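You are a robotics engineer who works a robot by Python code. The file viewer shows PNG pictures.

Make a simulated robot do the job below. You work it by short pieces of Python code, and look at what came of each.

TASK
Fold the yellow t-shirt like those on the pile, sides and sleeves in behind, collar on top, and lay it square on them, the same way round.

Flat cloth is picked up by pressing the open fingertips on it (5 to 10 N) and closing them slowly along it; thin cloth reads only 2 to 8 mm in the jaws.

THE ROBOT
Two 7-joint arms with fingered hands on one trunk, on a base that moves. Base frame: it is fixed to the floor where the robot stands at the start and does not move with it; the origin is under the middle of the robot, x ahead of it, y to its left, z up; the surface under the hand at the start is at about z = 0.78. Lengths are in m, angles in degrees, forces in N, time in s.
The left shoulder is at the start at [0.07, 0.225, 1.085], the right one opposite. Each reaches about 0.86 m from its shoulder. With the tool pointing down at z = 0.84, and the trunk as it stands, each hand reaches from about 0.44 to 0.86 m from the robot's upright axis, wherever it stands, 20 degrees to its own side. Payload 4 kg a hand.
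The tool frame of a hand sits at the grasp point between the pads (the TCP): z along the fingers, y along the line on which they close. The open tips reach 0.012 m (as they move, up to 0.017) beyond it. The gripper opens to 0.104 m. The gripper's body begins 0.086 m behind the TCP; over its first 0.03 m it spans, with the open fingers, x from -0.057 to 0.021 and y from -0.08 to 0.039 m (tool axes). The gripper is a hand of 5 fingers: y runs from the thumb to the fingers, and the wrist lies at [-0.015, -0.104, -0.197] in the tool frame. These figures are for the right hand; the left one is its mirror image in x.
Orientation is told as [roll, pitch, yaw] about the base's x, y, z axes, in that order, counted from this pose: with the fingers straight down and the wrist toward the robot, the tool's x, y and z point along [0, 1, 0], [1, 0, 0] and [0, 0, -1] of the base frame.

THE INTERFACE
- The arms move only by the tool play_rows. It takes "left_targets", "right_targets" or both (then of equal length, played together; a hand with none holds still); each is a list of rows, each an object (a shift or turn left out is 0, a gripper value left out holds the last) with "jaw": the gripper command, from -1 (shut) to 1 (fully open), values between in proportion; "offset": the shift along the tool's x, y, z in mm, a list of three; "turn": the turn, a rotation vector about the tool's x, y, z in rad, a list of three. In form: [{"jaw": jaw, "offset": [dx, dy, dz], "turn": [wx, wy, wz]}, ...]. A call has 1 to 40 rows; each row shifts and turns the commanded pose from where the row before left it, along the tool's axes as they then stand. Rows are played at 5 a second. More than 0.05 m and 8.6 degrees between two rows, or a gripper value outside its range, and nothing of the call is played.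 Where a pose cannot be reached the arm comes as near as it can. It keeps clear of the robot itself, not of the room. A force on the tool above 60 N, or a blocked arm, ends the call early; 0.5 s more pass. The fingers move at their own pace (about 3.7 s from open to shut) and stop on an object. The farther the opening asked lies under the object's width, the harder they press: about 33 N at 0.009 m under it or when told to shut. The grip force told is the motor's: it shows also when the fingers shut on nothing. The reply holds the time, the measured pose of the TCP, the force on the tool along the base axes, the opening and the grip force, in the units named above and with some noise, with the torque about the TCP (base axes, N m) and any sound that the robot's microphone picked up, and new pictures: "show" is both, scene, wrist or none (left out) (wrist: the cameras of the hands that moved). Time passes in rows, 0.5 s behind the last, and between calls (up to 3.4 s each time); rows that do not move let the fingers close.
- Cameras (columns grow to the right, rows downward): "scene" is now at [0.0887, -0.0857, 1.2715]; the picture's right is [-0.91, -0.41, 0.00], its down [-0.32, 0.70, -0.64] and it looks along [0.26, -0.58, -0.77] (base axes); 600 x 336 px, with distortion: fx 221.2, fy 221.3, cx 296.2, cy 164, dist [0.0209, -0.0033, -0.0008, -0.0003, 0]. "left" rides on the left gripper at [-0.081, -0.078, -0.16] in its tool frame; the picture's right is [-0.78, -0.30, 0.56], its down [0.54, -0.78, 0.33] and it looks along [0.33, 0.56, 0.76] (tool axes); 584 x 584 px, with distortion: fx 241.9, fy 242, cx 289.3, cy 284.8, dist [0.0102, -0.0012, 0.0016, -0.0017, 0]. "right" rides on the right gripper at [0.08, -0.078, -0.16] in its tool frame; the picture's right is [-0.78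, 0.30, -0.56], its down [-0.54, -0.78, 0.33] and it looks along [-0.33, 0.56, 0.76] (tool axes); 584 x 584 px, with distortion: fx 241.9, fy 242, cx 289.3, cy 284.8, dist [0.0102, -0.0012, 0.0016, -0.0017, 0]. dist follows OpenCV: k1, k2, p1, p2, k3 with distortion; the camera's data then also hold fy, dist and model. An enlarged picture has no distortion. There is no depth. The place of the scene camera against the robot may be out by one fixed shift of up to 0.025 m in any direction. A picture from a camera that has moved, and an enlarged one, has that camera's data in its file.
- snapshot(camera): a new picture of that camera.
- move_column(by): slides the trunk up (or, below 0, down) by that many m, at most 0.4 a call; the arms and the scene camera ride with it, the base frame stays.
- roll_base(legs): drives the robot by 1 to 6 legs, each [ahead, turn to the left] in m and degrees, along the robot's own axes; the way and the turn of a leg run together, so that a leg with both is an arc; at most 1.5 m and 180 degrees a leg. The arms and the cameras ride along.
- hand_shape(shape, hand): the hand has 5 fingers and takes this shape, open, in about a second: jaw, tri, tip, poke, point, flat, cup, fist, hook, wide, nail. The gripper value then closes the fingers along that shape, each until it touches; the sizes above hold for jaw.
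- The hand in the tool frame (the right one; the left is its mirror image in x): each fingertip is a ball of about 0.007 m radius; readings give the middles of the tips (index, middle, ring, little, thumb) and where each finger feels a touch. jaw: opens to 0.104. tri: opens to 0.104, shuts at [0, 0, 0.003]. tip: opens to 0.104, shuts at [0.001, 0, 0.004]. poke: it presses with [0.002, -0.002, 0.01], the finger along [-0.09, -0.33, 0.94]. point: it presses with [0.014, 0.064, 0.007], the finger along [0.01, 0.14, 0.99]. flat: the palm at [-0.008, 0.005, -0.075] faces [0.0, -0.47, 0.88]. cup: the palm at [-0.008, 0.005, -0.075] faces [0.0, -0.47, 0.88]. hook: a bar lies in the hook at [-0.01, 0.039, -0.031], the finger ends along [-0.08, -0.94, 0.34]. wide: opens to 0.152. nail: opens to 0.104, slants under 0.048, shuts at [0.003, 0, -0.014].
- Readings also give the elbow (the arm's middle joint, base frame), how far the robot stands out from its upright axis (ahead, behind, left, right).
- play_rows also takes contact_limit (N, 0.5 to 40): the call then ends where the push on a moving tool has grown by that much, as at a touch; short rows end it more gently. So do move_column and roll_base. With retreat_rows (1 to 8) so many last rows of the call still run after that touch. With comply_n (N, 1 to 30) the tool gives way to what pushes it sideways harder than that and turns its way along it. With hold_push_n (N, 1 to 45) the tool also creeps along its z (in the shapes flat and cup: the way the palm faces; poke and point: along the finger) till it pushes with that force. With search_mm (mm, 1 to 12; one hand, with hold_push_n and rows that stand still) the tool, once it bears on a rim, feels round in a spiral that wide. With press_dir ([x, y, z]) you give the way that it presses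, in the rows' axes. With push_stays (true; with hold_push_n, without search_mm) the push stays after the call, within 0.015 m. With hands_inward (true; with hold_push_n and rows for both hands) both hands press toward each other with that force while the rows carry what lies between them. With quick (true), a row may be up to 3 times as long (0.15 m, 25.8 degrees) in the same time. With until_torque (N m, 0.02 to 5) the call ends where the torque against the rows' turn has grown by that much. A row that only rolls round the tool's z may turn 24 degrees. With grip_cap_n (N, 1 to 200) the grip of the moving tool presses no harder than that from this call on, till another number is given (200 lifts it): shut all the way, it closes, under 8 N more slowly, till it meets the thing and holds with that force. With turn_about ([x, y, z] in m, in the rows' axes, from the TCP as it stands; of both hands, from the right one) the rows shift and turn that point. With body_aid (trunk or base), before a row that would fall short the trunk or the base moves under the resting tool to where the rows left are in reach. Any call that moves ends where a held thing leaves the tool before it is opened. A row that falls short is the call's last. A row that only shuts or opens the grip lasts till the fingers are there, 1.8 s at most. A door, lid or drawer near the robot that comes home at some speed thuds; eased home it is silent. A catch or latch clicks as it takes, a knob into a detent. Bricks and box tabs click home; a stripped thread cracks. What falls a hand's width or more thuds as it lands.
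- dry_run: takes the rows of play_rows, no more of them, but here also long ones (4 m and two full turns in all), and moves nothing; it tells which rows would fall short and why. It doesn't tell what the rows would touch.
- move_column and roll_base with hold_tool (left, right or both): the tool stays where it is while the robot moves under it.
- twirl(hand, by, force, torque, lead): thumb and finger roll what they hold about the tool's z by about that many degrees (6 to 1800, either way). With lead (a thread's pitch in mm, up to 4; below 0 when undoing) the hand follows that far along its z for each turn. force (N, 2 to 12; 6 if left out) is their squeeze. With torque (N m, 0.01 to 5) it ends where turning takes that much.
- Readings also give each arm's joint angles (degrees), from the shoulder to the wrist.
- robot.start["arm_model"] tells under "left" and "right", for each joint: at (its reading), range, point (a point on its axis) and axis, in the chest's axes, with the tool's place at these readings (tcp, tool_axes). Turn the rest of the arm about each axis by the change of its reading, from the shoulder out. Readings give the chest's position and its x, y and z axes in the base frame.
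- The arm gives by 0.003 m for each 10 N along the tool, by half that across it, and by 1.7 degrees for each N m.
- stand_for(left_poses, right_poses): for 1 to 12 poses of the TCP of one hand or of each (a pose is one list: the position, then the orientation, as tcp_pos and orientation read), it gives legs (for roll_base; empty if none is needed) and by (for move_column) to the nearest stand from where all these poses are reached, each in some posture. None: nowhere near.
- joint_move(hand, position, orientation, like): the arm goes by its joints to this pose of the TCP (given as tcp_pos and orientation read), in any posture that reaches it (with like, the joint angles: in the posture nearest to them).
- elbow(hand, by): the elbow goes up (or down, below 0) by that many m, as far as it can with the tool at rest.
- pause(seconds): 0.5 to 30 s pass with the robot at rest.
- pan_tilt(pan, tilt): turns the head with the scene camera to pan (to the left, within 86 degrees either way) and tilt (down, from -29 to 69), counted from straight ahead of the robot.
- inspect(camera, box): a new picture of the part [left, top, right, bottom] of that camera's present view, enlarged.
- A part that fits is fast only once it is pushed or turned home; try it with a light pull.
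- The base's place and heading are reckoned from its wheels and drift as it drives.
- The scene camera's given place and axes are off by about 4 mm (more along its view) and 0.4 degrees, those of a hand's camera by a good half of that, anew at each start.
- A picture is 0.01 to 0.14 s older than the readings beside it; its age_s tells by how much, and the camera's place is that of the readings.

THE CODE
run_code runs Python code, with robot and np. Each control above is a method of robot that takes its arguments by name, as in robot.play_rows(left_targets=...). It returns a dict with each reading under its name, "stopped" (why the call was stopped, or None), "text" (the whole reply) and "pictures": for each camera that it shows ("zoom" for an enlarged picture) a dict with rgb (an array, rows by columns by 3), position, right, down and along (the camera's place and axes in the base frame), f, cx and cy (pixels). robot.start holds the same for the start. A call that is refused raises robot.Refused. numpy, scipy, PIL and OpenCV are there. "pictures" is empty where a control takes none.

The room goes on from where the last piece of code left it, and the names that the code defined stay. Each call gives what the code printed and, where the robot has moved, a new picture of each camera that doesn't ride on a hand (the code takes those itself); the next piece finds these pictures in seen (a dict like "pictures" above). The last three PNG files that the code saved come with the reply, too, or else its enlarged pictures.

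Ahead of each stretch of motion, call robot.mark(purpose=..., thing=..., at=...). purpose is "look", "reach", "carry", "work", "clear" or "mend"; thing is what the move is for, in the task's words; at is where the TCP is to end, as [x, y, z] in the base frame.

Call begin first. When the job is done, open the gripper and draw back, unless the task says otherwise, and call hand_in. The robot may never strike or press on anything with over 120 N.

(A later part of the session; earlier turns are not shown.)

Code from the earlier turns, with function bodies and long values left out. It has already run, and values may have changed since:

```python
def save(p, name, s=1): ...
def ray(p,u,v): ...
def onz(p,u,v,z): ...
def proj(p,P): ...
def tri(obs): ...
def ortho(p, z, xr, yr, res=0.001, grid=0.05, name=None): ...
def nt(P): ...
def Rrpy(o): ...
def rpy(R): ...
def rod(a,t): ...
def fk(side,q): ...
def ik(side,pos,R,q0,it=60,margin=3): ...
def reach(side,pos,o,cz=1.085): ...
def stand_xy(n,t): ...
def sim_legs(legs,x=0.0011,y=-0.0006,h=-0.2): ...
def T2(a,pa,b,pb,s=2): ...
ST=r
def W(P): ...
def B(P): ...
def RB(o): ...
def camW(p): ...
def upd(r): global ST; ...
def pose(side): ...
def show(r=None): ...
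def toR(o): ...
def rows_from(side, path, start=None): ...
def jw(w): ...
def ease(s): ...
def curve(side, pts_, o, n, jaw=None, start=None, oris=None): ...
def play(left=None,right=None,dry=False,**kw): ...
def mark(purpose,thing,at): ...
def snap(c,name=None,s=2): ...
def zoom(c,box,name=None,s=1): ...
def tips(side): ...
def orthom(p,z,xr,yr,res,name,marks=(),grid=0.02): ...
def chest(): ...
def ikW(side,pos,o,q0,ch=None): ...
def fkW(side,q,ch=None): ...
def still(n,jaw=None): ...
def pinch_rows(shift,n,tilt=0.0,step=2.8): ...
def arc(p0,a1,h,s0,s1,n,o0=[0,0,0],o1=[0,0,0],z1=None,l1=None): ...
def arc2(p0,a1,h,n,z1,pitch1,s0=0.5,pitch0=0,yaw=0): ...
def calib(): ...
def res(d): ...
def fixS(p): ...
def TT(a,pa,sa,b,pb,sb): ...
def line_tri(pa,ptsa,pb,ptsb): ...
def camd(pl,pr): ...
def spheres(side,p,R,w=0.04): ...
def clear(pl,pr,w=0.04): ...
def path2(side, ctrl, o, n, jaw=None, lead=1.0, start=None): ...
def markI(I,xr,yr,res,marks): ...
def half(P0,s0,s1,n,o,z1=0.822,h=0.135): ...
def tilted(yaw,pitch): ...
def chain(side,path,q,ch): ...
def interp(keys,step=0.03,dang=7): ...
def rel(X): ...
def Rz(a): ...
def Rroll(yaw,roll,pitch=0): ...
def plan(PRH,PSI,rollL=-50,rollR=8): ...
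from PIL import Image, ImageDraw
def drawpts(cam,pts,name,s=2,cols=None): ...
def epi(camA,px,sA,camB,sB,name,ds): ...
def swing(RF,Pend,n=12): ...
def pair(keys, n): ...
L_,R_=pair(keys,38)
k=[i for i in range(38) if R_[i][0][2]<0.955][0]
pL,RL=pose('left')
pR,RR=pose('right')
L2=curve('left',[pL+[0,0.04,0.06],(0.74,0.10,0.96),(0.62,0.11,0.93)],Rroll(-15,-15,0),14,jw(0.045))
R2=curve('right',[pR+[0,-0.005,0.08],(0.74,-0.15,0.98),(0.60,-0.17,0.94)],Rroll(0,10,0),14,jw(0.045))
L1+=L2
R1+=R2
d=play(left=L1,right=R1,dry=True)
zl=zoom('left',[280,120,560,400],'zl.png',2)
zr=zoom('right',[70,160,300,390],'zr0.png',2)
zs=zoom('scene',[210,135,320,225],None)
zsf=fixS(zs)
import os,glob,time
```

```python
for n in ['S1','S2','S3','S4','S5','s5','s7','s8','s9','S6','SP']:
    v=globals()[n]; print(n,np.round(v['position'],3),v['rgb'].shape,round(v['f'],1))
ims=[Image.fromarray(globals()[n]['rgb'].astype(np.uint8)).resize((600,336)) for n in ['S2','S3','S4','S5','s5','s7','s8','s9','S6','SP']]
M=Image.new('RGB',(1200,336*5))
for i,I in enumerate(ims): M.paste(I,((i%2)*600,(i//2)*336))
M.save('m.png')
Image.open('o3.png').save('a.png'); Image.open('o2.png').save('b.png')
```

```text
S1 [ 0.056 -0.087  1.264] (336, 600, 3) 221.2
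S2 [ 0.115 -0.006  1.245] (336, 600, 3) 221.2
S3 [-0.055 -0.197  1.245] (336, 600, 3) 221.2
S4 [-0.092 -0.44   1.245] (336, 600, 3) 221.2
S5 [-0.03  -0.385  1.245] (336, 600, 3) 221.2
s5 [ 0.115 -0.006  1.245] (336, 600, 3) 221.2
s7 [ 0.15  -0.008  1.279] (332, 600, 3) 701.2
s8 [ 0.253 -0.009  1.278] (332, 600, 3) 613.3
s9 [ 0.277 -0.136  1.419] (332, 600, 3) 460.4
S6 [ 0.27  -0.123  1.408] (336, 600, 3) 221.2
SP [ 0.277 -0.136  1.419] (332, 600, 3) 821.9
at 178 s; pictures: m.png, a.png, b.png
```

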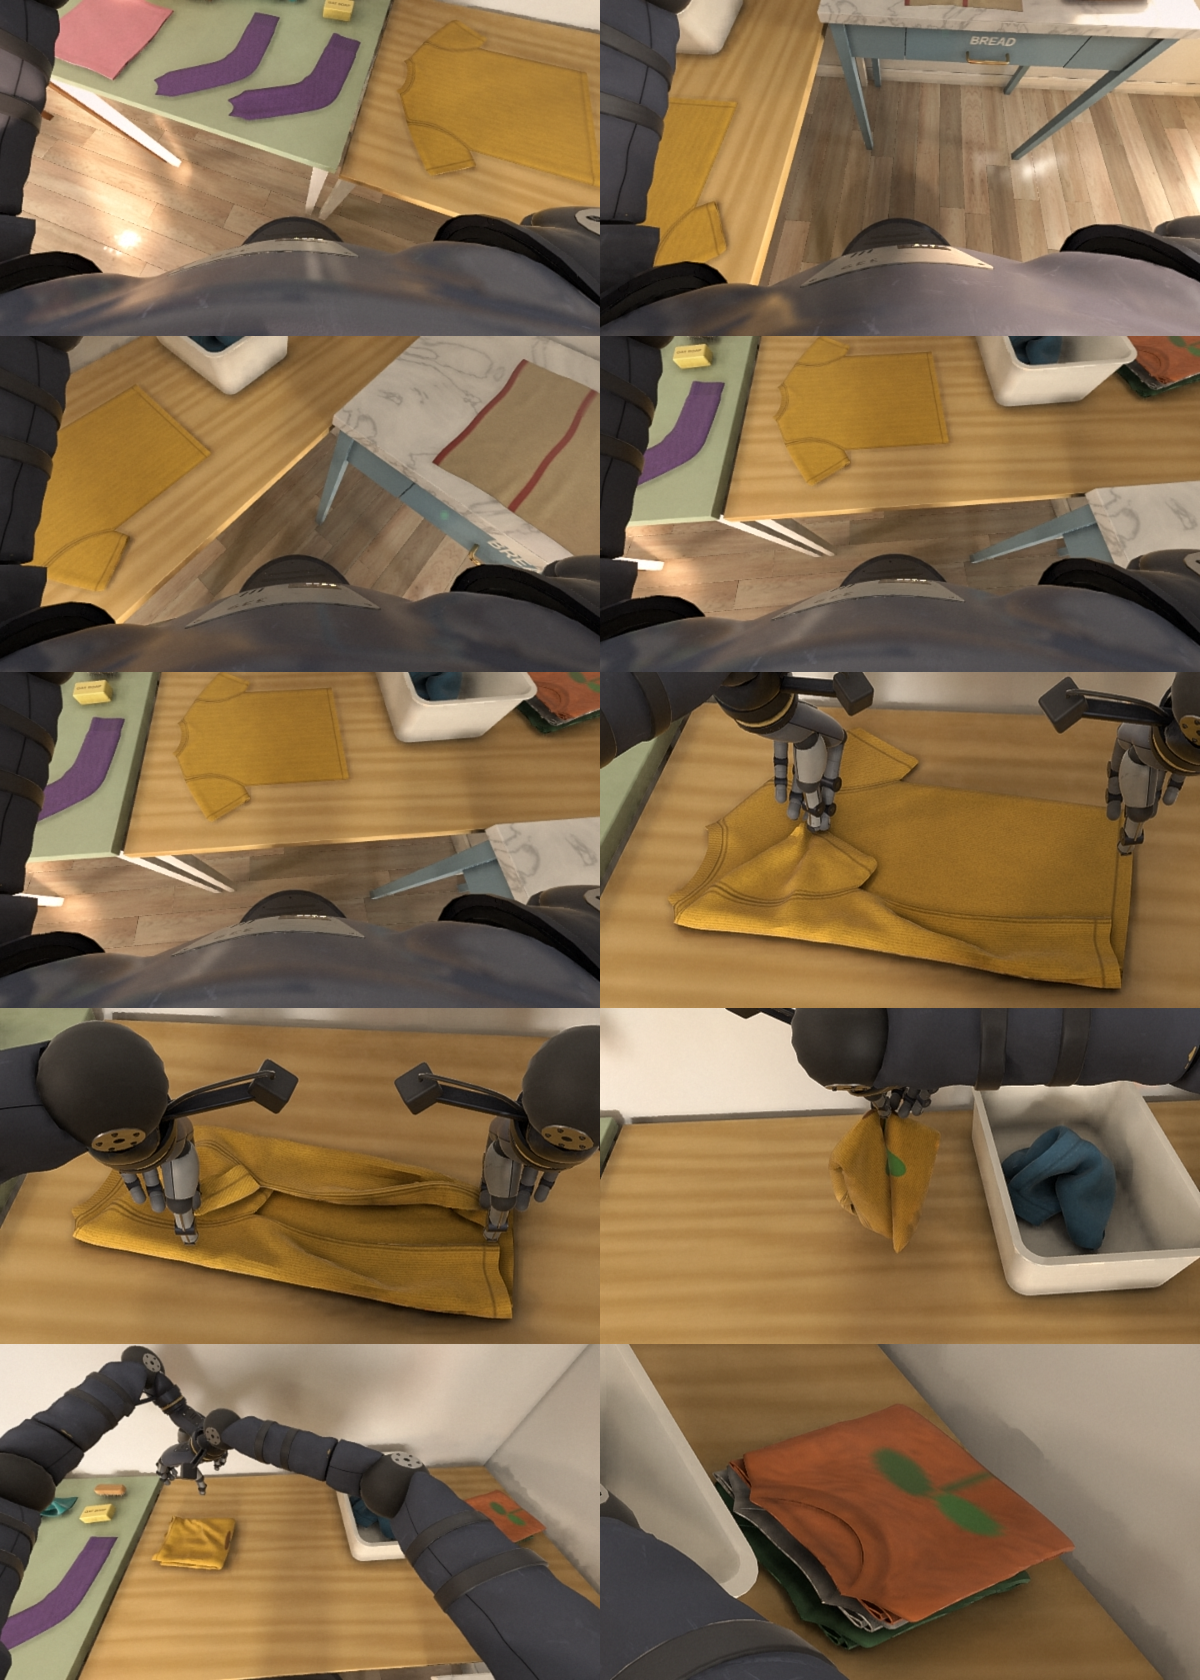

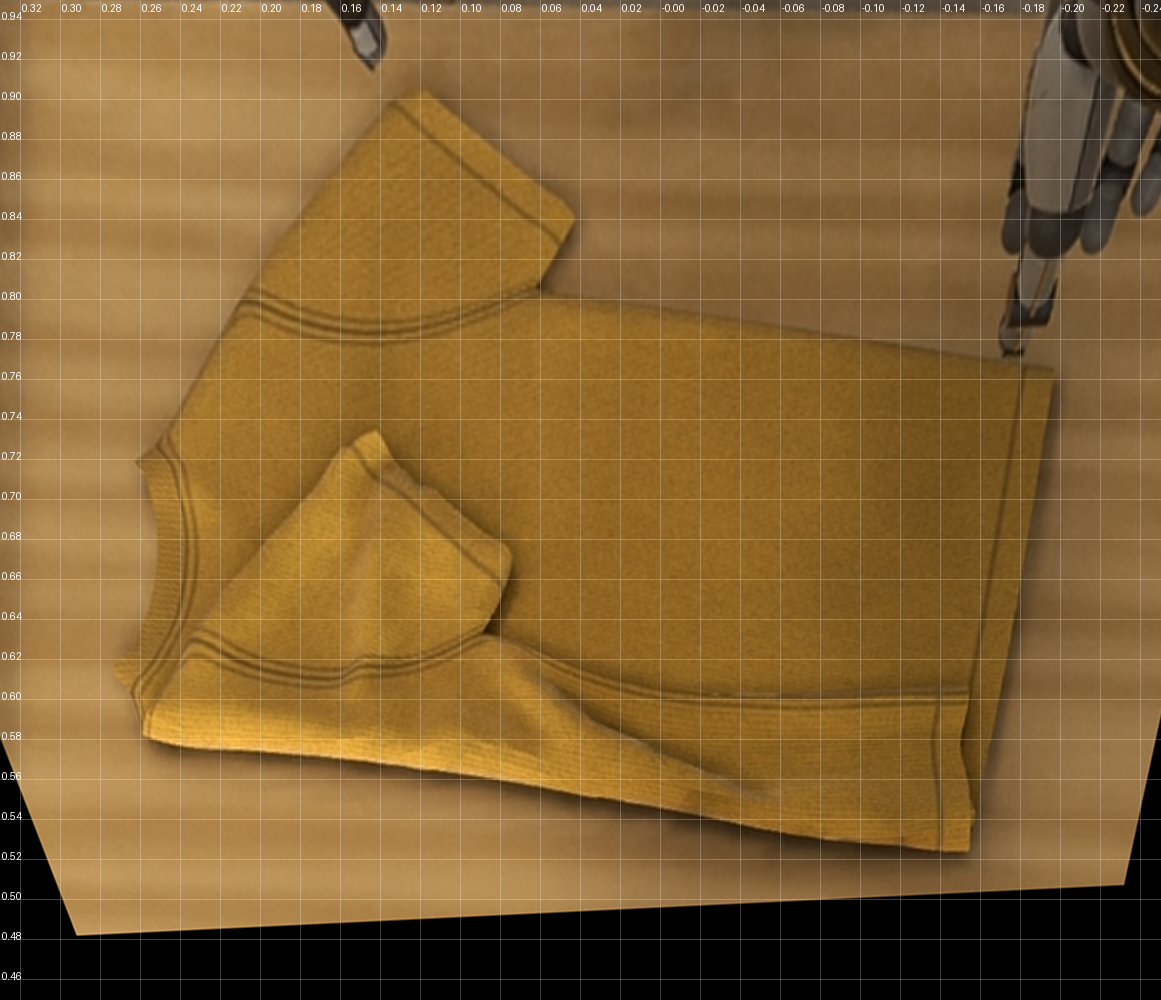

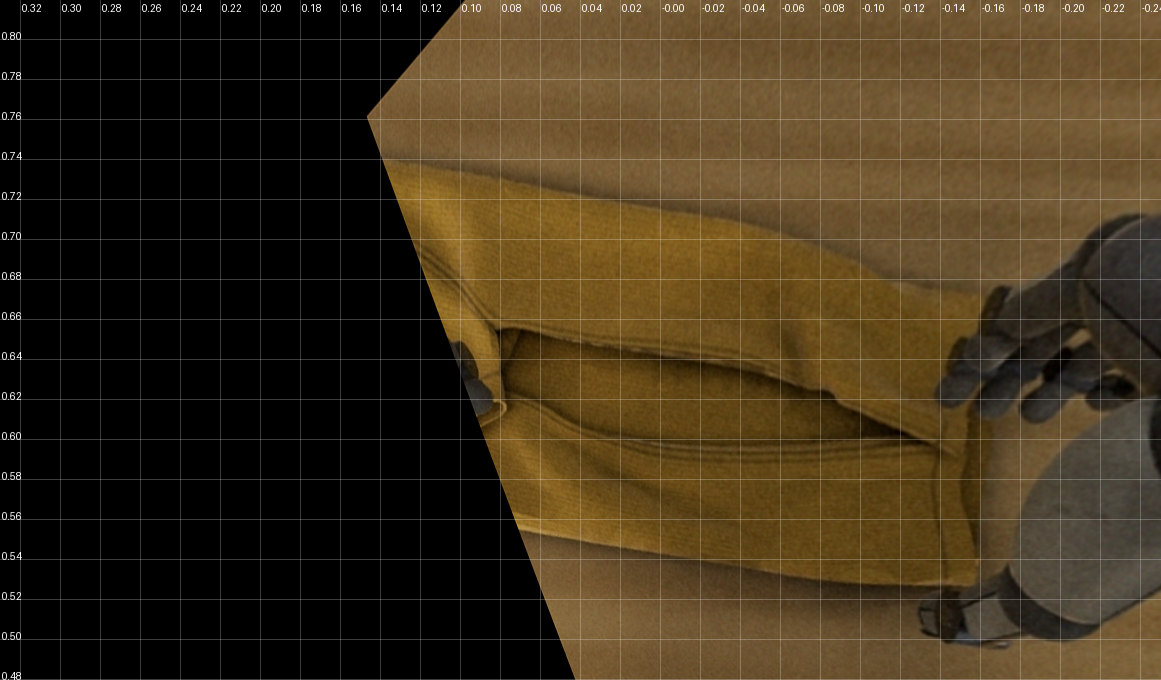

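```python
def fromortho(cam,a,l,z=0.79):
    return proj(cam,np.array([[a,l,z]]))[0]
def T2(camA,px,s,camB,al):
    u,v=fromortho(camB,*al)
    X,e=tri([(camA,(px[0]+.5)/s-.5,(px[1]+.5)/s-.5),(camB,u,v)]); return np.round(X,4),round(e[0],4)
print('L corner',T2(zl,(139,787),2,zr,(0.691,0.0815)))
print('L neck',T2(zl,(472,763),2,zr,(0.629,-0.003)))
print('R neck',T2(zl,(508,795),2,zr,(0.615,-0.007)))
print('R armhole',T2(zl,(825,665),2,zr,(0.589,-0.095)))
print('R armhole far',T2(zl,(762,383),2,zr,(0.672,-0.155)))
print('front neck',T2(zl,(415,560),2,zr,(0.702,-0.017)))
print('stem',T2(zl,(320,292),2,zr,(0.823,-0.094)))
z2=zoom('left',[285,255,365,335],'zl2.png',2); z3=zoom('right',[80,180,150,250],'zr2.png',2)
```

```text
L corner (array([0.6932, 0.0817, 0.7906]), 0.0022)
L neck (array([ 0.6297, -0.0031,  0.7906]), 0.0009)
R neck (array([ 0.6172, -0.0051,  0.7846]), 0.0006)
R armhole (array([ 0.5891, -0.095 ,  0.7903]), 0.0002)
R armhole far (array([ 0.6625, -0.1527,  0.809 ]), 0.0006)
front neck (array([ 0.681 , -0.0284,  0.826 ]), 0.0008)
stem (array([ 0.8026, -0.0957,  0.814 ]), 0.0014)
at 178 s; pictures: zl2.png, zr2.png
```

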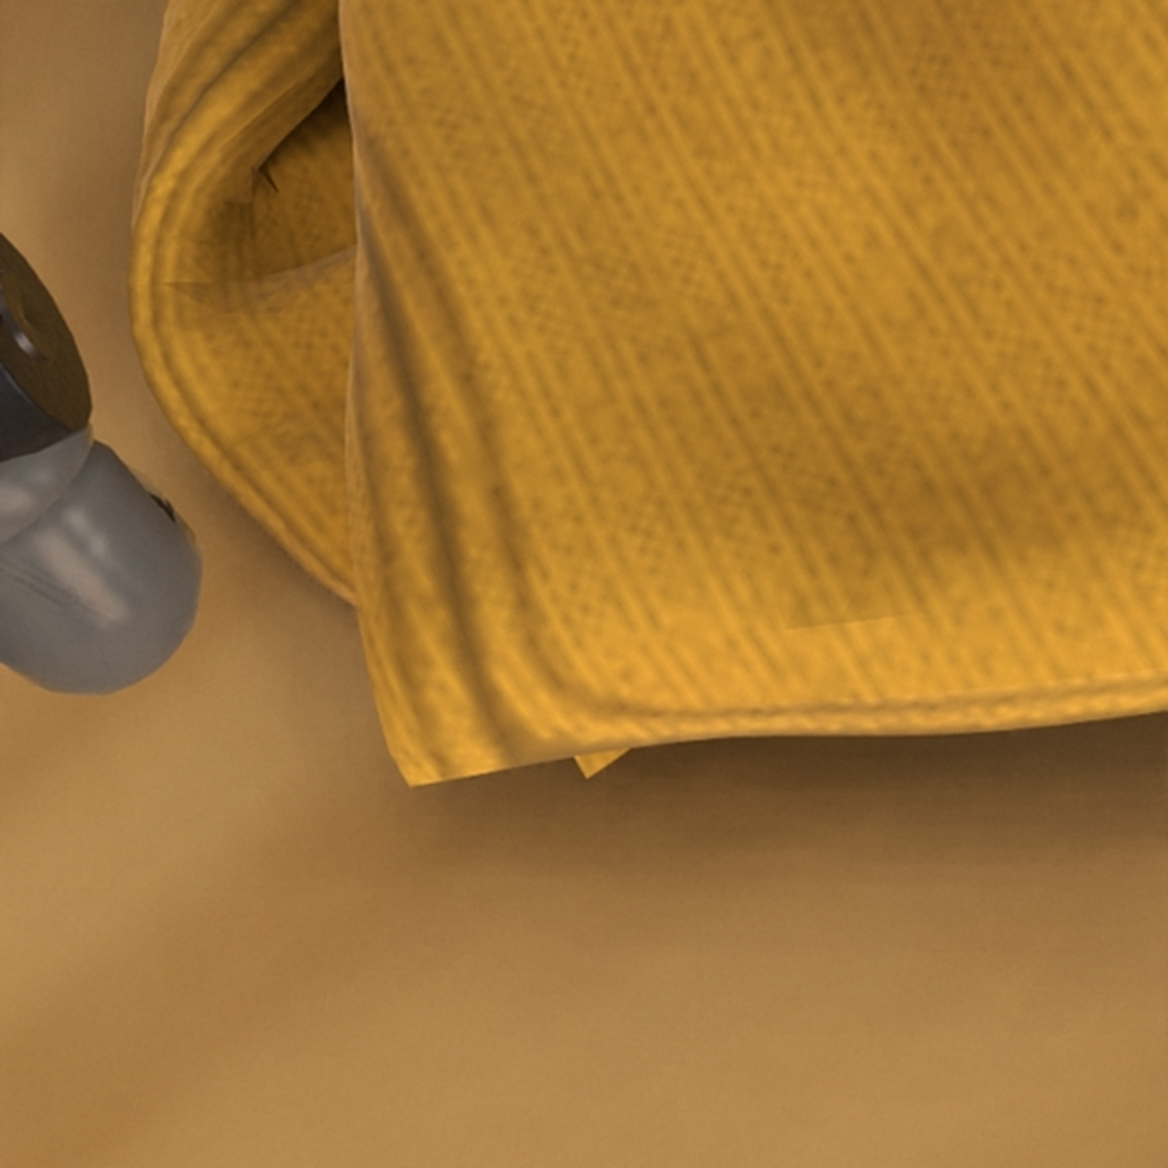

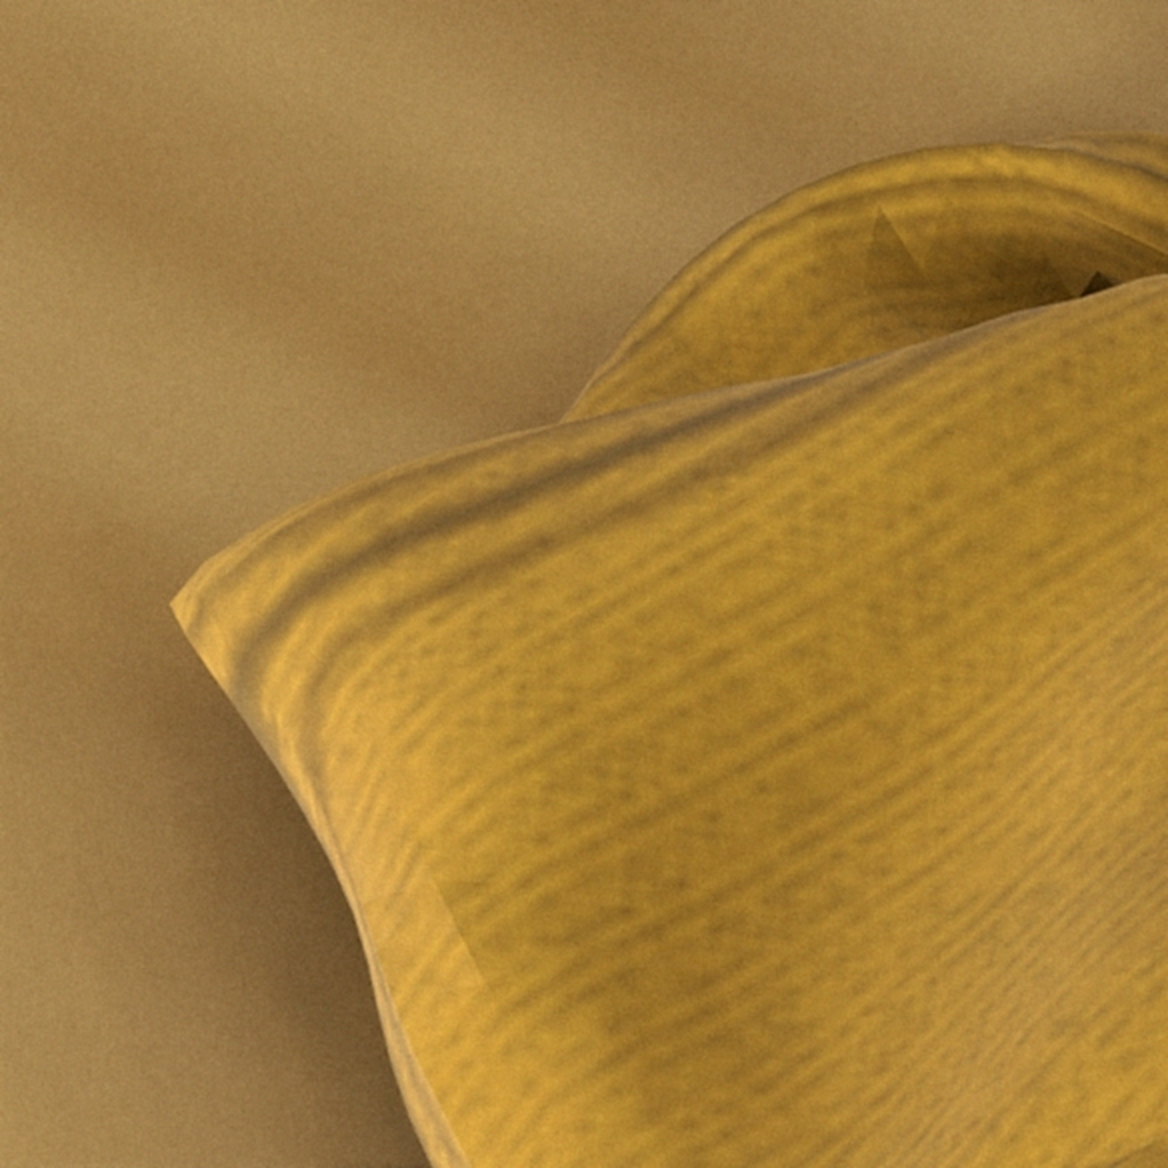

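```python
am=robot.start['arm_model']['right']
RNG=np.array(am['range'])
def stand(a,l,h,z): return (np.array([a,l,z]),Rz(h))
def rel(st,x,y,z): 
    c,R=st; p=c+R@np.array([x,y,0]); p[2]=z; return p
def test(side,path,q0,ch,verbose=True):
    res=chain(side,path,np.array(q0,float),ch)
    E=np.array([np.atleast_1d(e) for _,e in res]); Q=np.array([q for q,_ in res])
    m=np.minimum(Q-RNG[:,0],RNG[:,1]-Q)
    if verbose: print(side,'err',np.round(E.max(0),3),'margin',np.round(m.min(0)),'qend',np.round(Q[-1]))
    return Q,E
ql=ST['left_joint angles']; qr=ST['right_joint angles']
for cz in (1.225,1.30,1.38):
  for x in (0.40,0.45):
    st=stand(0,0,0,cz)
    for pit in (-15,0):
        print(cz,x,pit)
        test('left',interp([((0.55,0.15,1.0),[-15,0,0]),((x,0.12,1.21),[-15,pit,0])]),ql,st)
        test('right',interp([((0.55,-0.15,1.0),[15,0,0]),((x,-0.14,1.18),[15,pit,0])]),qr,st)
```

```text
1.225 0.4 -15
left err [0.014] margin [34. 78. 48.  3. 84. 36. 78.] qend [136.  56. -99. 141.  80. -72.  94.]
right err [0.027] margin [76. 76. 60.  3. 93. 17. 86.] qend [ 84.  53. -48. 141.  71. -98.  81.]
1.225 0.4 0
left err [0.] margin [59. 77. 58. 10. 76. 27. 84.] qend [111.  54. -72. 134.  88. -88.  88.]
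right err [0.] margin [64. 78. 60.  6. 80. 30. 87.] qend [106.  60. -72. 138.  84. -85.  85.]
1.225 0.45 -15
left err [0.] margin [63. 78. 58.  7. 96. 32. 85.] qend [107.  55. -75. 137.  68. -83.  87.]
right err [0.] margin [ 68.  78.  60.   4. 100.  36.  86.] qend [102.  61. -75. 140.  64. -79.  86.]
1.225 0.45 0
left err [0.] margin [61. 75. 58. 18. 80. 30. 91.] qend [109.  52. -75. 126.  84. -85.  81.]
right err [0.] margin [66. 78. 60. 15. 83. 32. 93.] qend [104.  57. -75. 129.  81. -83.  79.]
1.3 0.4 -15
left err [0.039] margin [15. 65. 10.  3. 92. 43. 67.] qend [ 155.   42. -137.  141.   72.  -47.  105.]
right err [0.048] margin [ 87.  68.  55.   3. 108.  13.  81.] qend [  56.   45.  -35.  141.   56. -102.   70.]
1.3 0.4 0
left err [0.002] margin [66. 77. 54.  3. 88. 33. 80.] qend [104.  57. -80. 141.  76. -82.  92.]
right err [0.011] margin [78. 77. 55.  3. 92. 33. 85.] qend [ 92.  61. -73. 141.  72. -82.  86.]
1.3 0.45 -15
left err [0.007] margin [ 66.  77.  54.   3. 109.  39.  79.] qend [104.  57. -88. 141.  55. -76.  93.]
right err [0.013] margin [ 82.  77.  55.   3. 113.  39.  83.] qend [ 86.  61. -75. 141.  51. -76.  85.]
1.3 0.45 0
left err [0.] margin [70. 76. 54. 11. 91. 35. 87.] qend [100.  55. -80. 133.  73. -80.  85.]
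right err [0.] margin [74. 77. 55.  9. 96. 39. 89.] qend [ 96.  59. -81. 135.  68. -76.  83.]
1.38 0.4 -15
left err [0.051] margin [ 31.  62.   5.   3. 118.  45.  51.] qend [ 139.   39. -142.  141.   46.  -46.  121.]
right err [0.052] margin [ 98.  74.  50.   3. 124.  30.  77.] qend [ 37.  51. -39. 141.  40. -85.  66.]
1.38 0.4 0
left err [0.016] margin [ 61.  74.  43.   3. 101.  42.  75.] qend [ 109.   56. -104.  141.   63.  -68.   97.]
right err [0.018] margin [ 89.  74.  50.   3. 108.  38.  81.] qend [ 76.  61. -77. 141.  56. -77.  85.]
1.38 0.45 -15
left err [0.014] margin [ 73.  74.  46.   3. 126.  43.  72.] qend [  97.   56. -101.  141.   38.  -70.  100.]
right err [0.013] margin [ 94.  75.  51.   3. 133.  45.  78.] qend [ 72.  62. -82. 141.  31. -70.  89.]
1.38 0.45 0
left err [0.] margin [ 81.  74.  51.   8. 107.  40.  83.] qend [ 89.  56. -85. 136.  57. -75.  89.]
right err [0.] margin [ 84.  74.  51.   8. 112.  45.  85.] qend [ 86.  60. -89. 136.  52. -70.  87.]
at 178 s; pictures: none, as the robot has not moved
```

```python
def dirv(y): return np.array([np.cos(np.radians(y)),np.sin(np.radians(y)),0])
EL=np.array([0.662,0.042,0]); ER=np.array([0.583,-0.113,0])
oL=Rroll(-35,-6,0); oR=Rroll(-6,6,0)
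tL=EL-0.000*dirv(-35)+[0,0,0.812]; tR=ER+0.001*dirv(-6)+[0,0,0.808]
L1=curve('left',[tL+[-0.005,0.01,0.07],tL],oL,10,jw(0.033)); R1=curve('right',[tR+[0,-0.005,0.07],tR],oR,10,jw(0.033))
print(clear(L1,R1,w=0.035))
d=play(left=L1,right=R1,dry=True)
assert clear(L1,R1,w=0.035).min()>0.01 and 'every row' in d['text']
mark('mend','both shoulders of the yellow t-shirt',(tL+tR)/2)
r=play(left=L1,right=R1)
zl=zoom('left',[210,230,410,430],'zl.png',2); zr=zoom('right',[170,240,370,440],'zr.png',2)
```

```text
[0.156 0.14  0.12  0.101 0.083 0.069 0.058 0.051 0.046 0.044]
every row is in reach
left fingertips at the last pose, as now bent (base frame): [[0.501, -0.589, 0.809], [0.515, -0.58, 0.807], [0.53, -0.571, 0.809], [0.544, -0.564, 0.82], [0.475, -0.534, 0.809]]
right fingertips at the last pose, as now bent (base frame): [[0.385, -0.68, 0.805], [0.376, -0.694, 0.803], [0.369, -0.71, 0.804], [0.362, -0.725, 0.816], [0.329, -0.656, 0.805]]
t 180.2 stopped None
left pos [0.6622 0.0417 0.812 ] rpy [ -6.    0.2 -34.9] F [-0.1 -0.4 -0.1] w 0.0334 gf 0.0 q [70.0, 58.2, -104.0, 102.8, 51.8, -27.8, 38.9] elb [0.435 0.35  1.154]
right pos [ 0.5836 -0.1143  0.8079] rpy [ 5.8  0.1 -5.5] F [-0.9 -0.5 -1. ] w 0.0329 gf 0.0 q [63.9, 14.2, -103.5, 103.3, 22.0, -78.3, 104.0] elb [ 0.451 -0.439  1.077]
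stops so far: 1
at 181 s; pictures: scene, zl.png, zr.png
```

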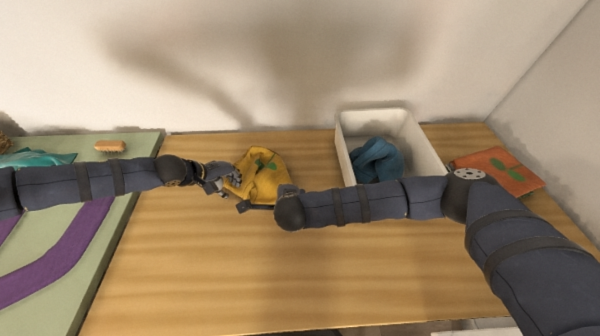

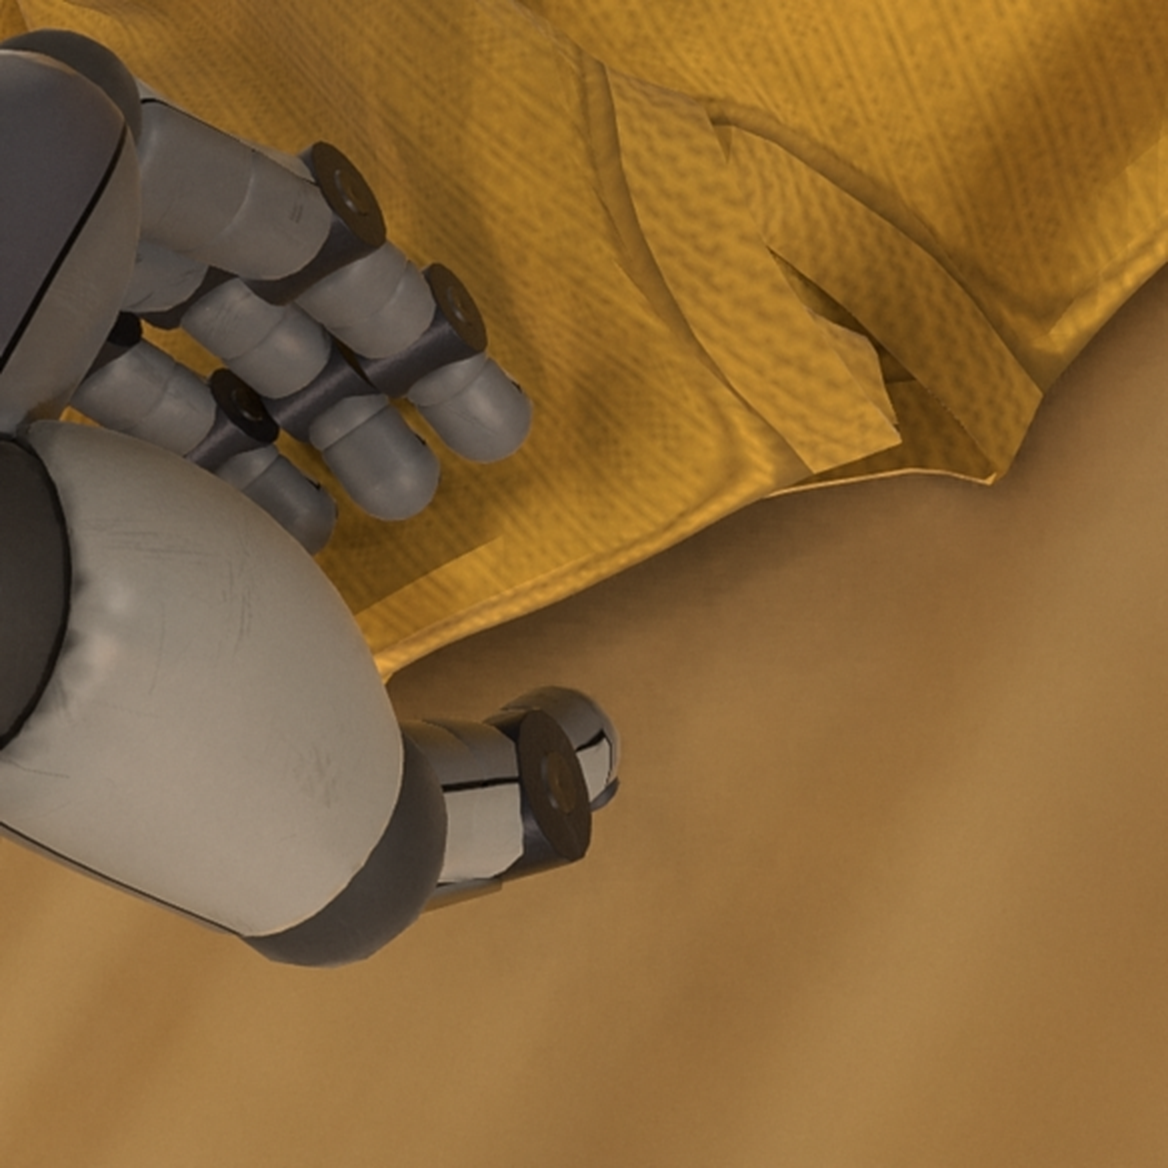

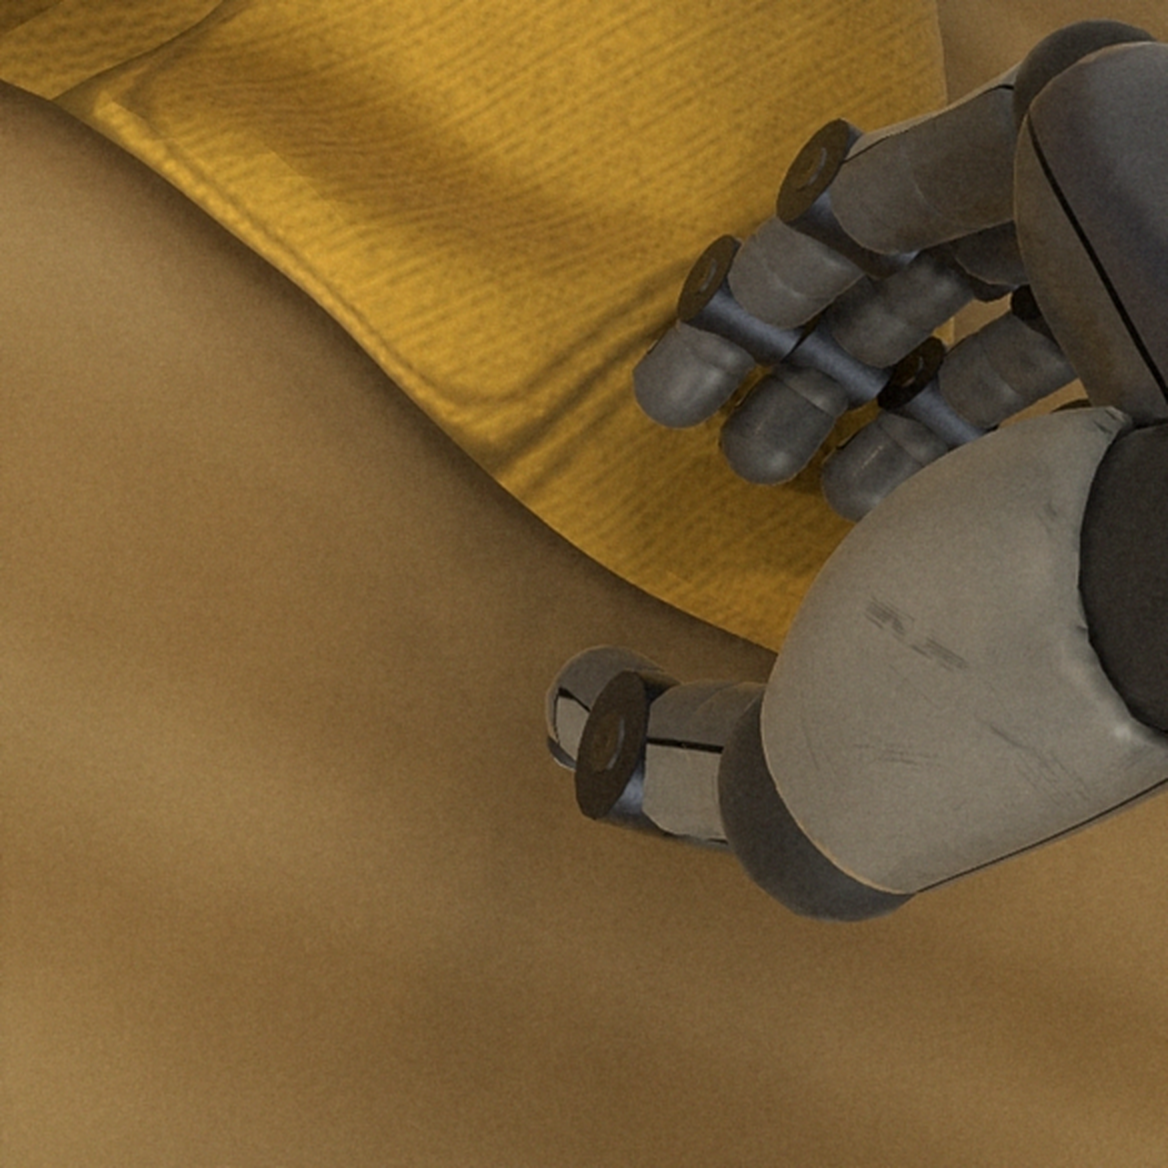

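```python
pL,RL=pose('left'); pR,RR=pose('right')
L1=curve('left',[np.r_[pL[:2]+0.002*dirv(-35)[:2],0.7975]],oL,3); R1=curve('right',[np.r_[pR[:2]+0.002*dirv(-6)[:2],0.7965]],oR,3)
r=play(left=L1,right=R1)
r=upd(robot.play_rows(left_targets=still(6),right_targets=still(6),hold_push_n=7)); show(r)
r=upd(robot.play_rows(left_targets=pinch_rows(13,10),right_targets=pinch_rows(13,10),hold_push_n=7,grip_cap_n=14)); show(r)
print(np.round(ST['left_fingertips'],4),np.round(ST['right_fingertips'],4))
pL,RL=pose('left'); pR,RR=pose('right')
L1=curve('left',[pL+[0,0,0.03],pL+[0.005,0.012,0.07]],Rroll(-33,-10,-6),7); R1=curve('right',[pR+[0,0,0.03],pR+[0.0,-0.01,0.06]],Rroll(-8,10,-6),7)
assert clear(L1,R1,w=0.0).min()>0.01
r=play(left=L1,right=R1)
zl=snap('left','zl.png'); zr=snap('right','zr.png')
```

```text
t 182.5 stopped None
left pos [0.6637 0.0404 0.7983] rpy [ -6.1   0.1 -34.9] F [ 0.9 -0.4  1.8] w 0.0334 gf 0.1 q [68.1, 57.0, -103.7, 100.8, 50.4, -26.5, 39.6] elb [0.437 0.346 1.146]
right pos [ 0.5846 -0.1142  0.7967] rpy [ 5.8  0.1 -6.1] F [-0.1 -0.7 -0.6] w 0.0329 gf 0.0 q [62.7, 13.8, -103.8, 101.6, 20.8, -77.5, 104.4] elb [ 0.448 -0.437  1.07 ]
stops so far: 1
t 184.3 stopped None
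left pos [0.664  0.0401 0.7968] rpy [ -5.9  -0.4 -34.8] F [ 1.1 -0.4  5.3] w 0.0338 gf 0.1 q [67.4, 56.8, -103.2, 100.5, 49.2, -26.2, 40.2] elb [0.437 0.346 1.144]
right pos [ 0.5861 -0.1136  0.7943] rpy [ 5.8 -0.5 -6.1] F [-1.5 -1.8  7.9] w 0.0315 gf 0.0 q [62.2, 13.5, -103.9, 100.8, 19.9, -77.2, 104.5] elb [ 0.448 -0.435  1.068]
stops so far: 1
t 186.7 stopped None
left pos [0.6745 0.032  0.7965] rpy [ -5.9  -0.3 -34.9] F [ 0.5 -0.7  6.6] w 0.0 gf 14.0 q [68.1, 54.8, -103.3, 98.3, 51.2, -26.3, 39.0] elb [0.446 0.337 1.143]
right pos [ 0.5989 -0.1143  0.7944] rpy [ 5.9 -0.2 -6. ] F [-1.8 -0.4  7. ] w 0.0 gf 13.5 q [62.6, 13.4, -103.1, 98.7, 21.1, -75.3, 102.8] elb [ 0.449 -0.435  1.07 ]
stops so far: 1
[[-0.0078  0.0031  0.0041]
 [ 0.0097  0.0006  0.0043]
 [ 0.0279 -0.0006  0.0002]
 [ 0.043   0.0025 -0.0119]
 [-0.0007 -0.0029  0.0038]] [[ 0.0046  0.0015  0.0038]
 [-0.0113  0.0033  0.0048]
 [-0.0279 -0.0005  0.0013]
 [-0.0428  0.0004 -0.0124]
 [-0.0008 -0.0053  0.0032]]
t 188.9 stopped None
left pos [0.6793 0.0449 0.8627] rpy [-10.3  -5.7 -32.8] F [-0.6 -0.3 -2.5] w 0.0 gf 2.6 q [72.9, 63.0, -101.6, 105.1, 59.8, -23.7, 34.5] elb [0.418 0.367 1.171]
right pos [ 0.5984 -0.1247  0.8499] rpy [10.  -5.5 -8. ] F [-0.7  0.7 -1. ] w 0.0 gf 13.9 q [65.1, 18.1, -100.9, 109.6, 17.0, -80.5, 107.1] elb [ 0.447 -0.462  1.087]
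stops so far: 1
at 190 s; pictures: scene, zl.png, zr.png
```

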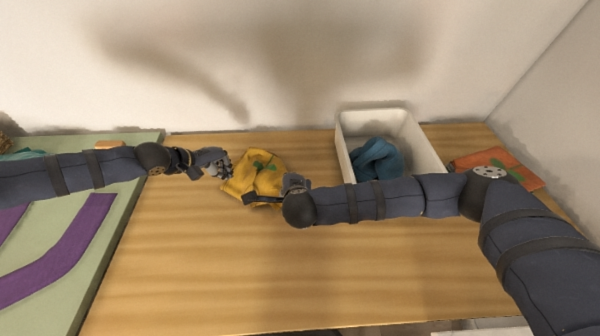

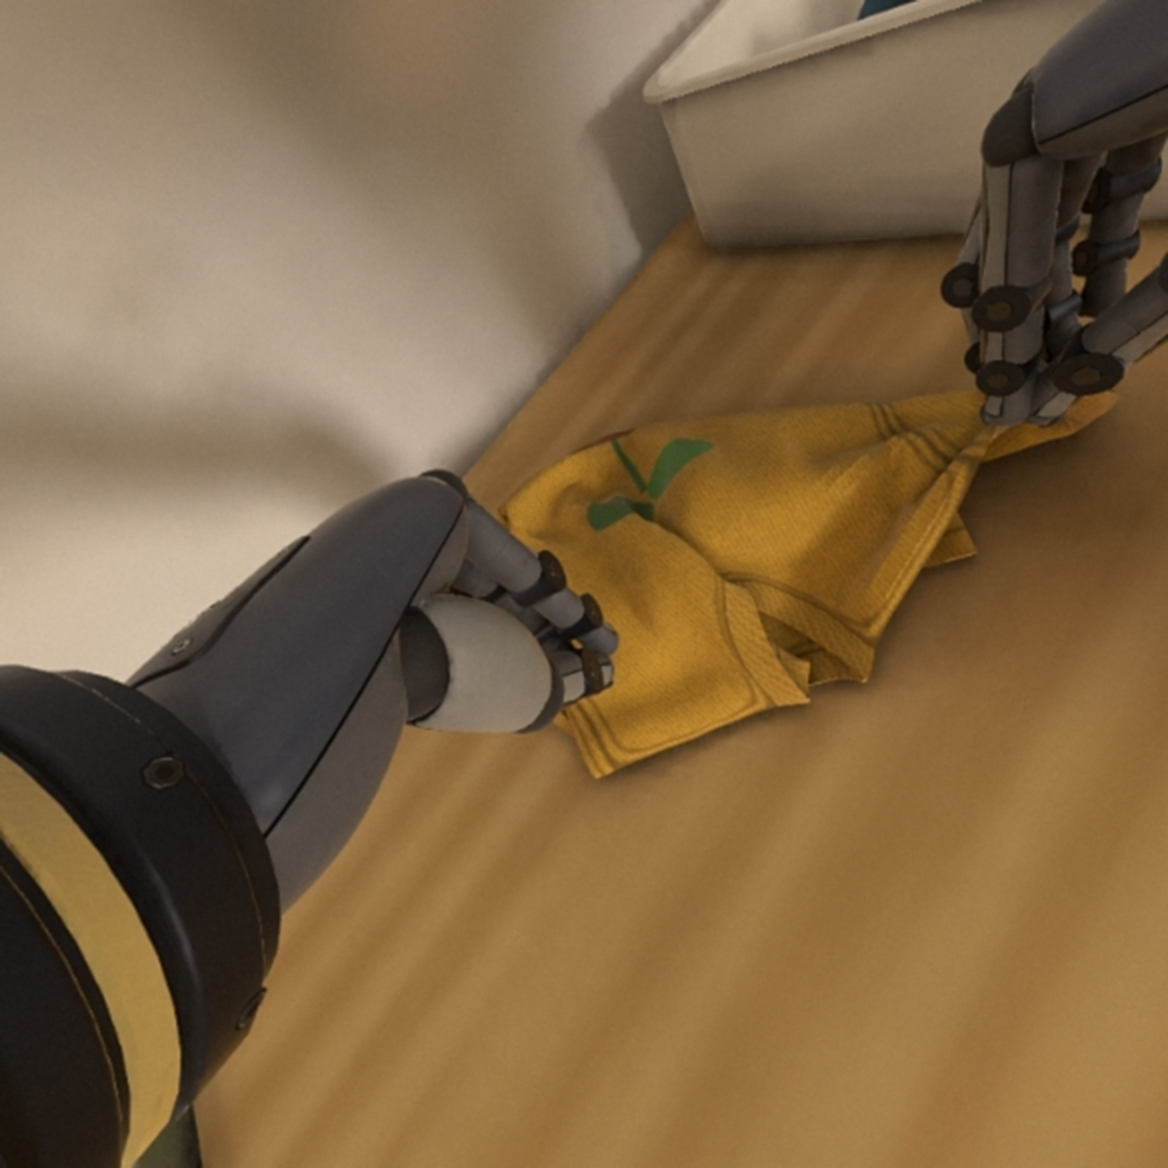

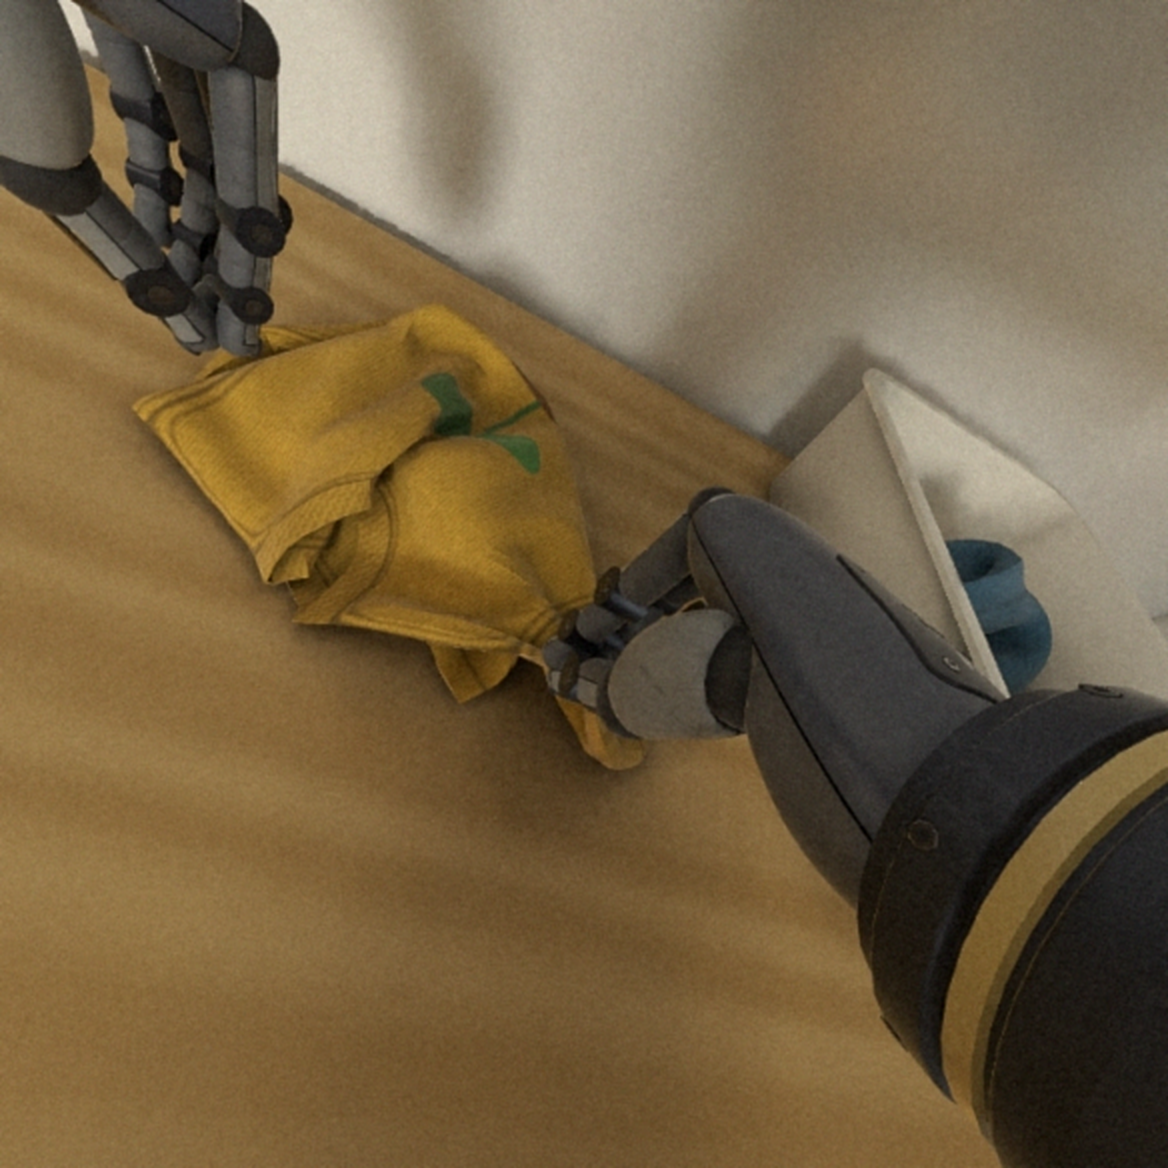

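```python
zl=zoom('left',[240,230,440,430],None); zr=zoom('right',[50,140,250,340],None)
ortho(zl,0.787,(0.58,0.78),(-0.06,0.14),res=0.0002,grid=0.02,name='ol.png')
ortho(zr,0.787,(0.58,0.78),(-0.06,0.14),res=0.0002,grid=0.02,name='or.png')
z=zoom('right',[230,270,350,390],'zr.png',2)
```

```text
at 190 s; pictures: ol.png, or.png, zr.png
```

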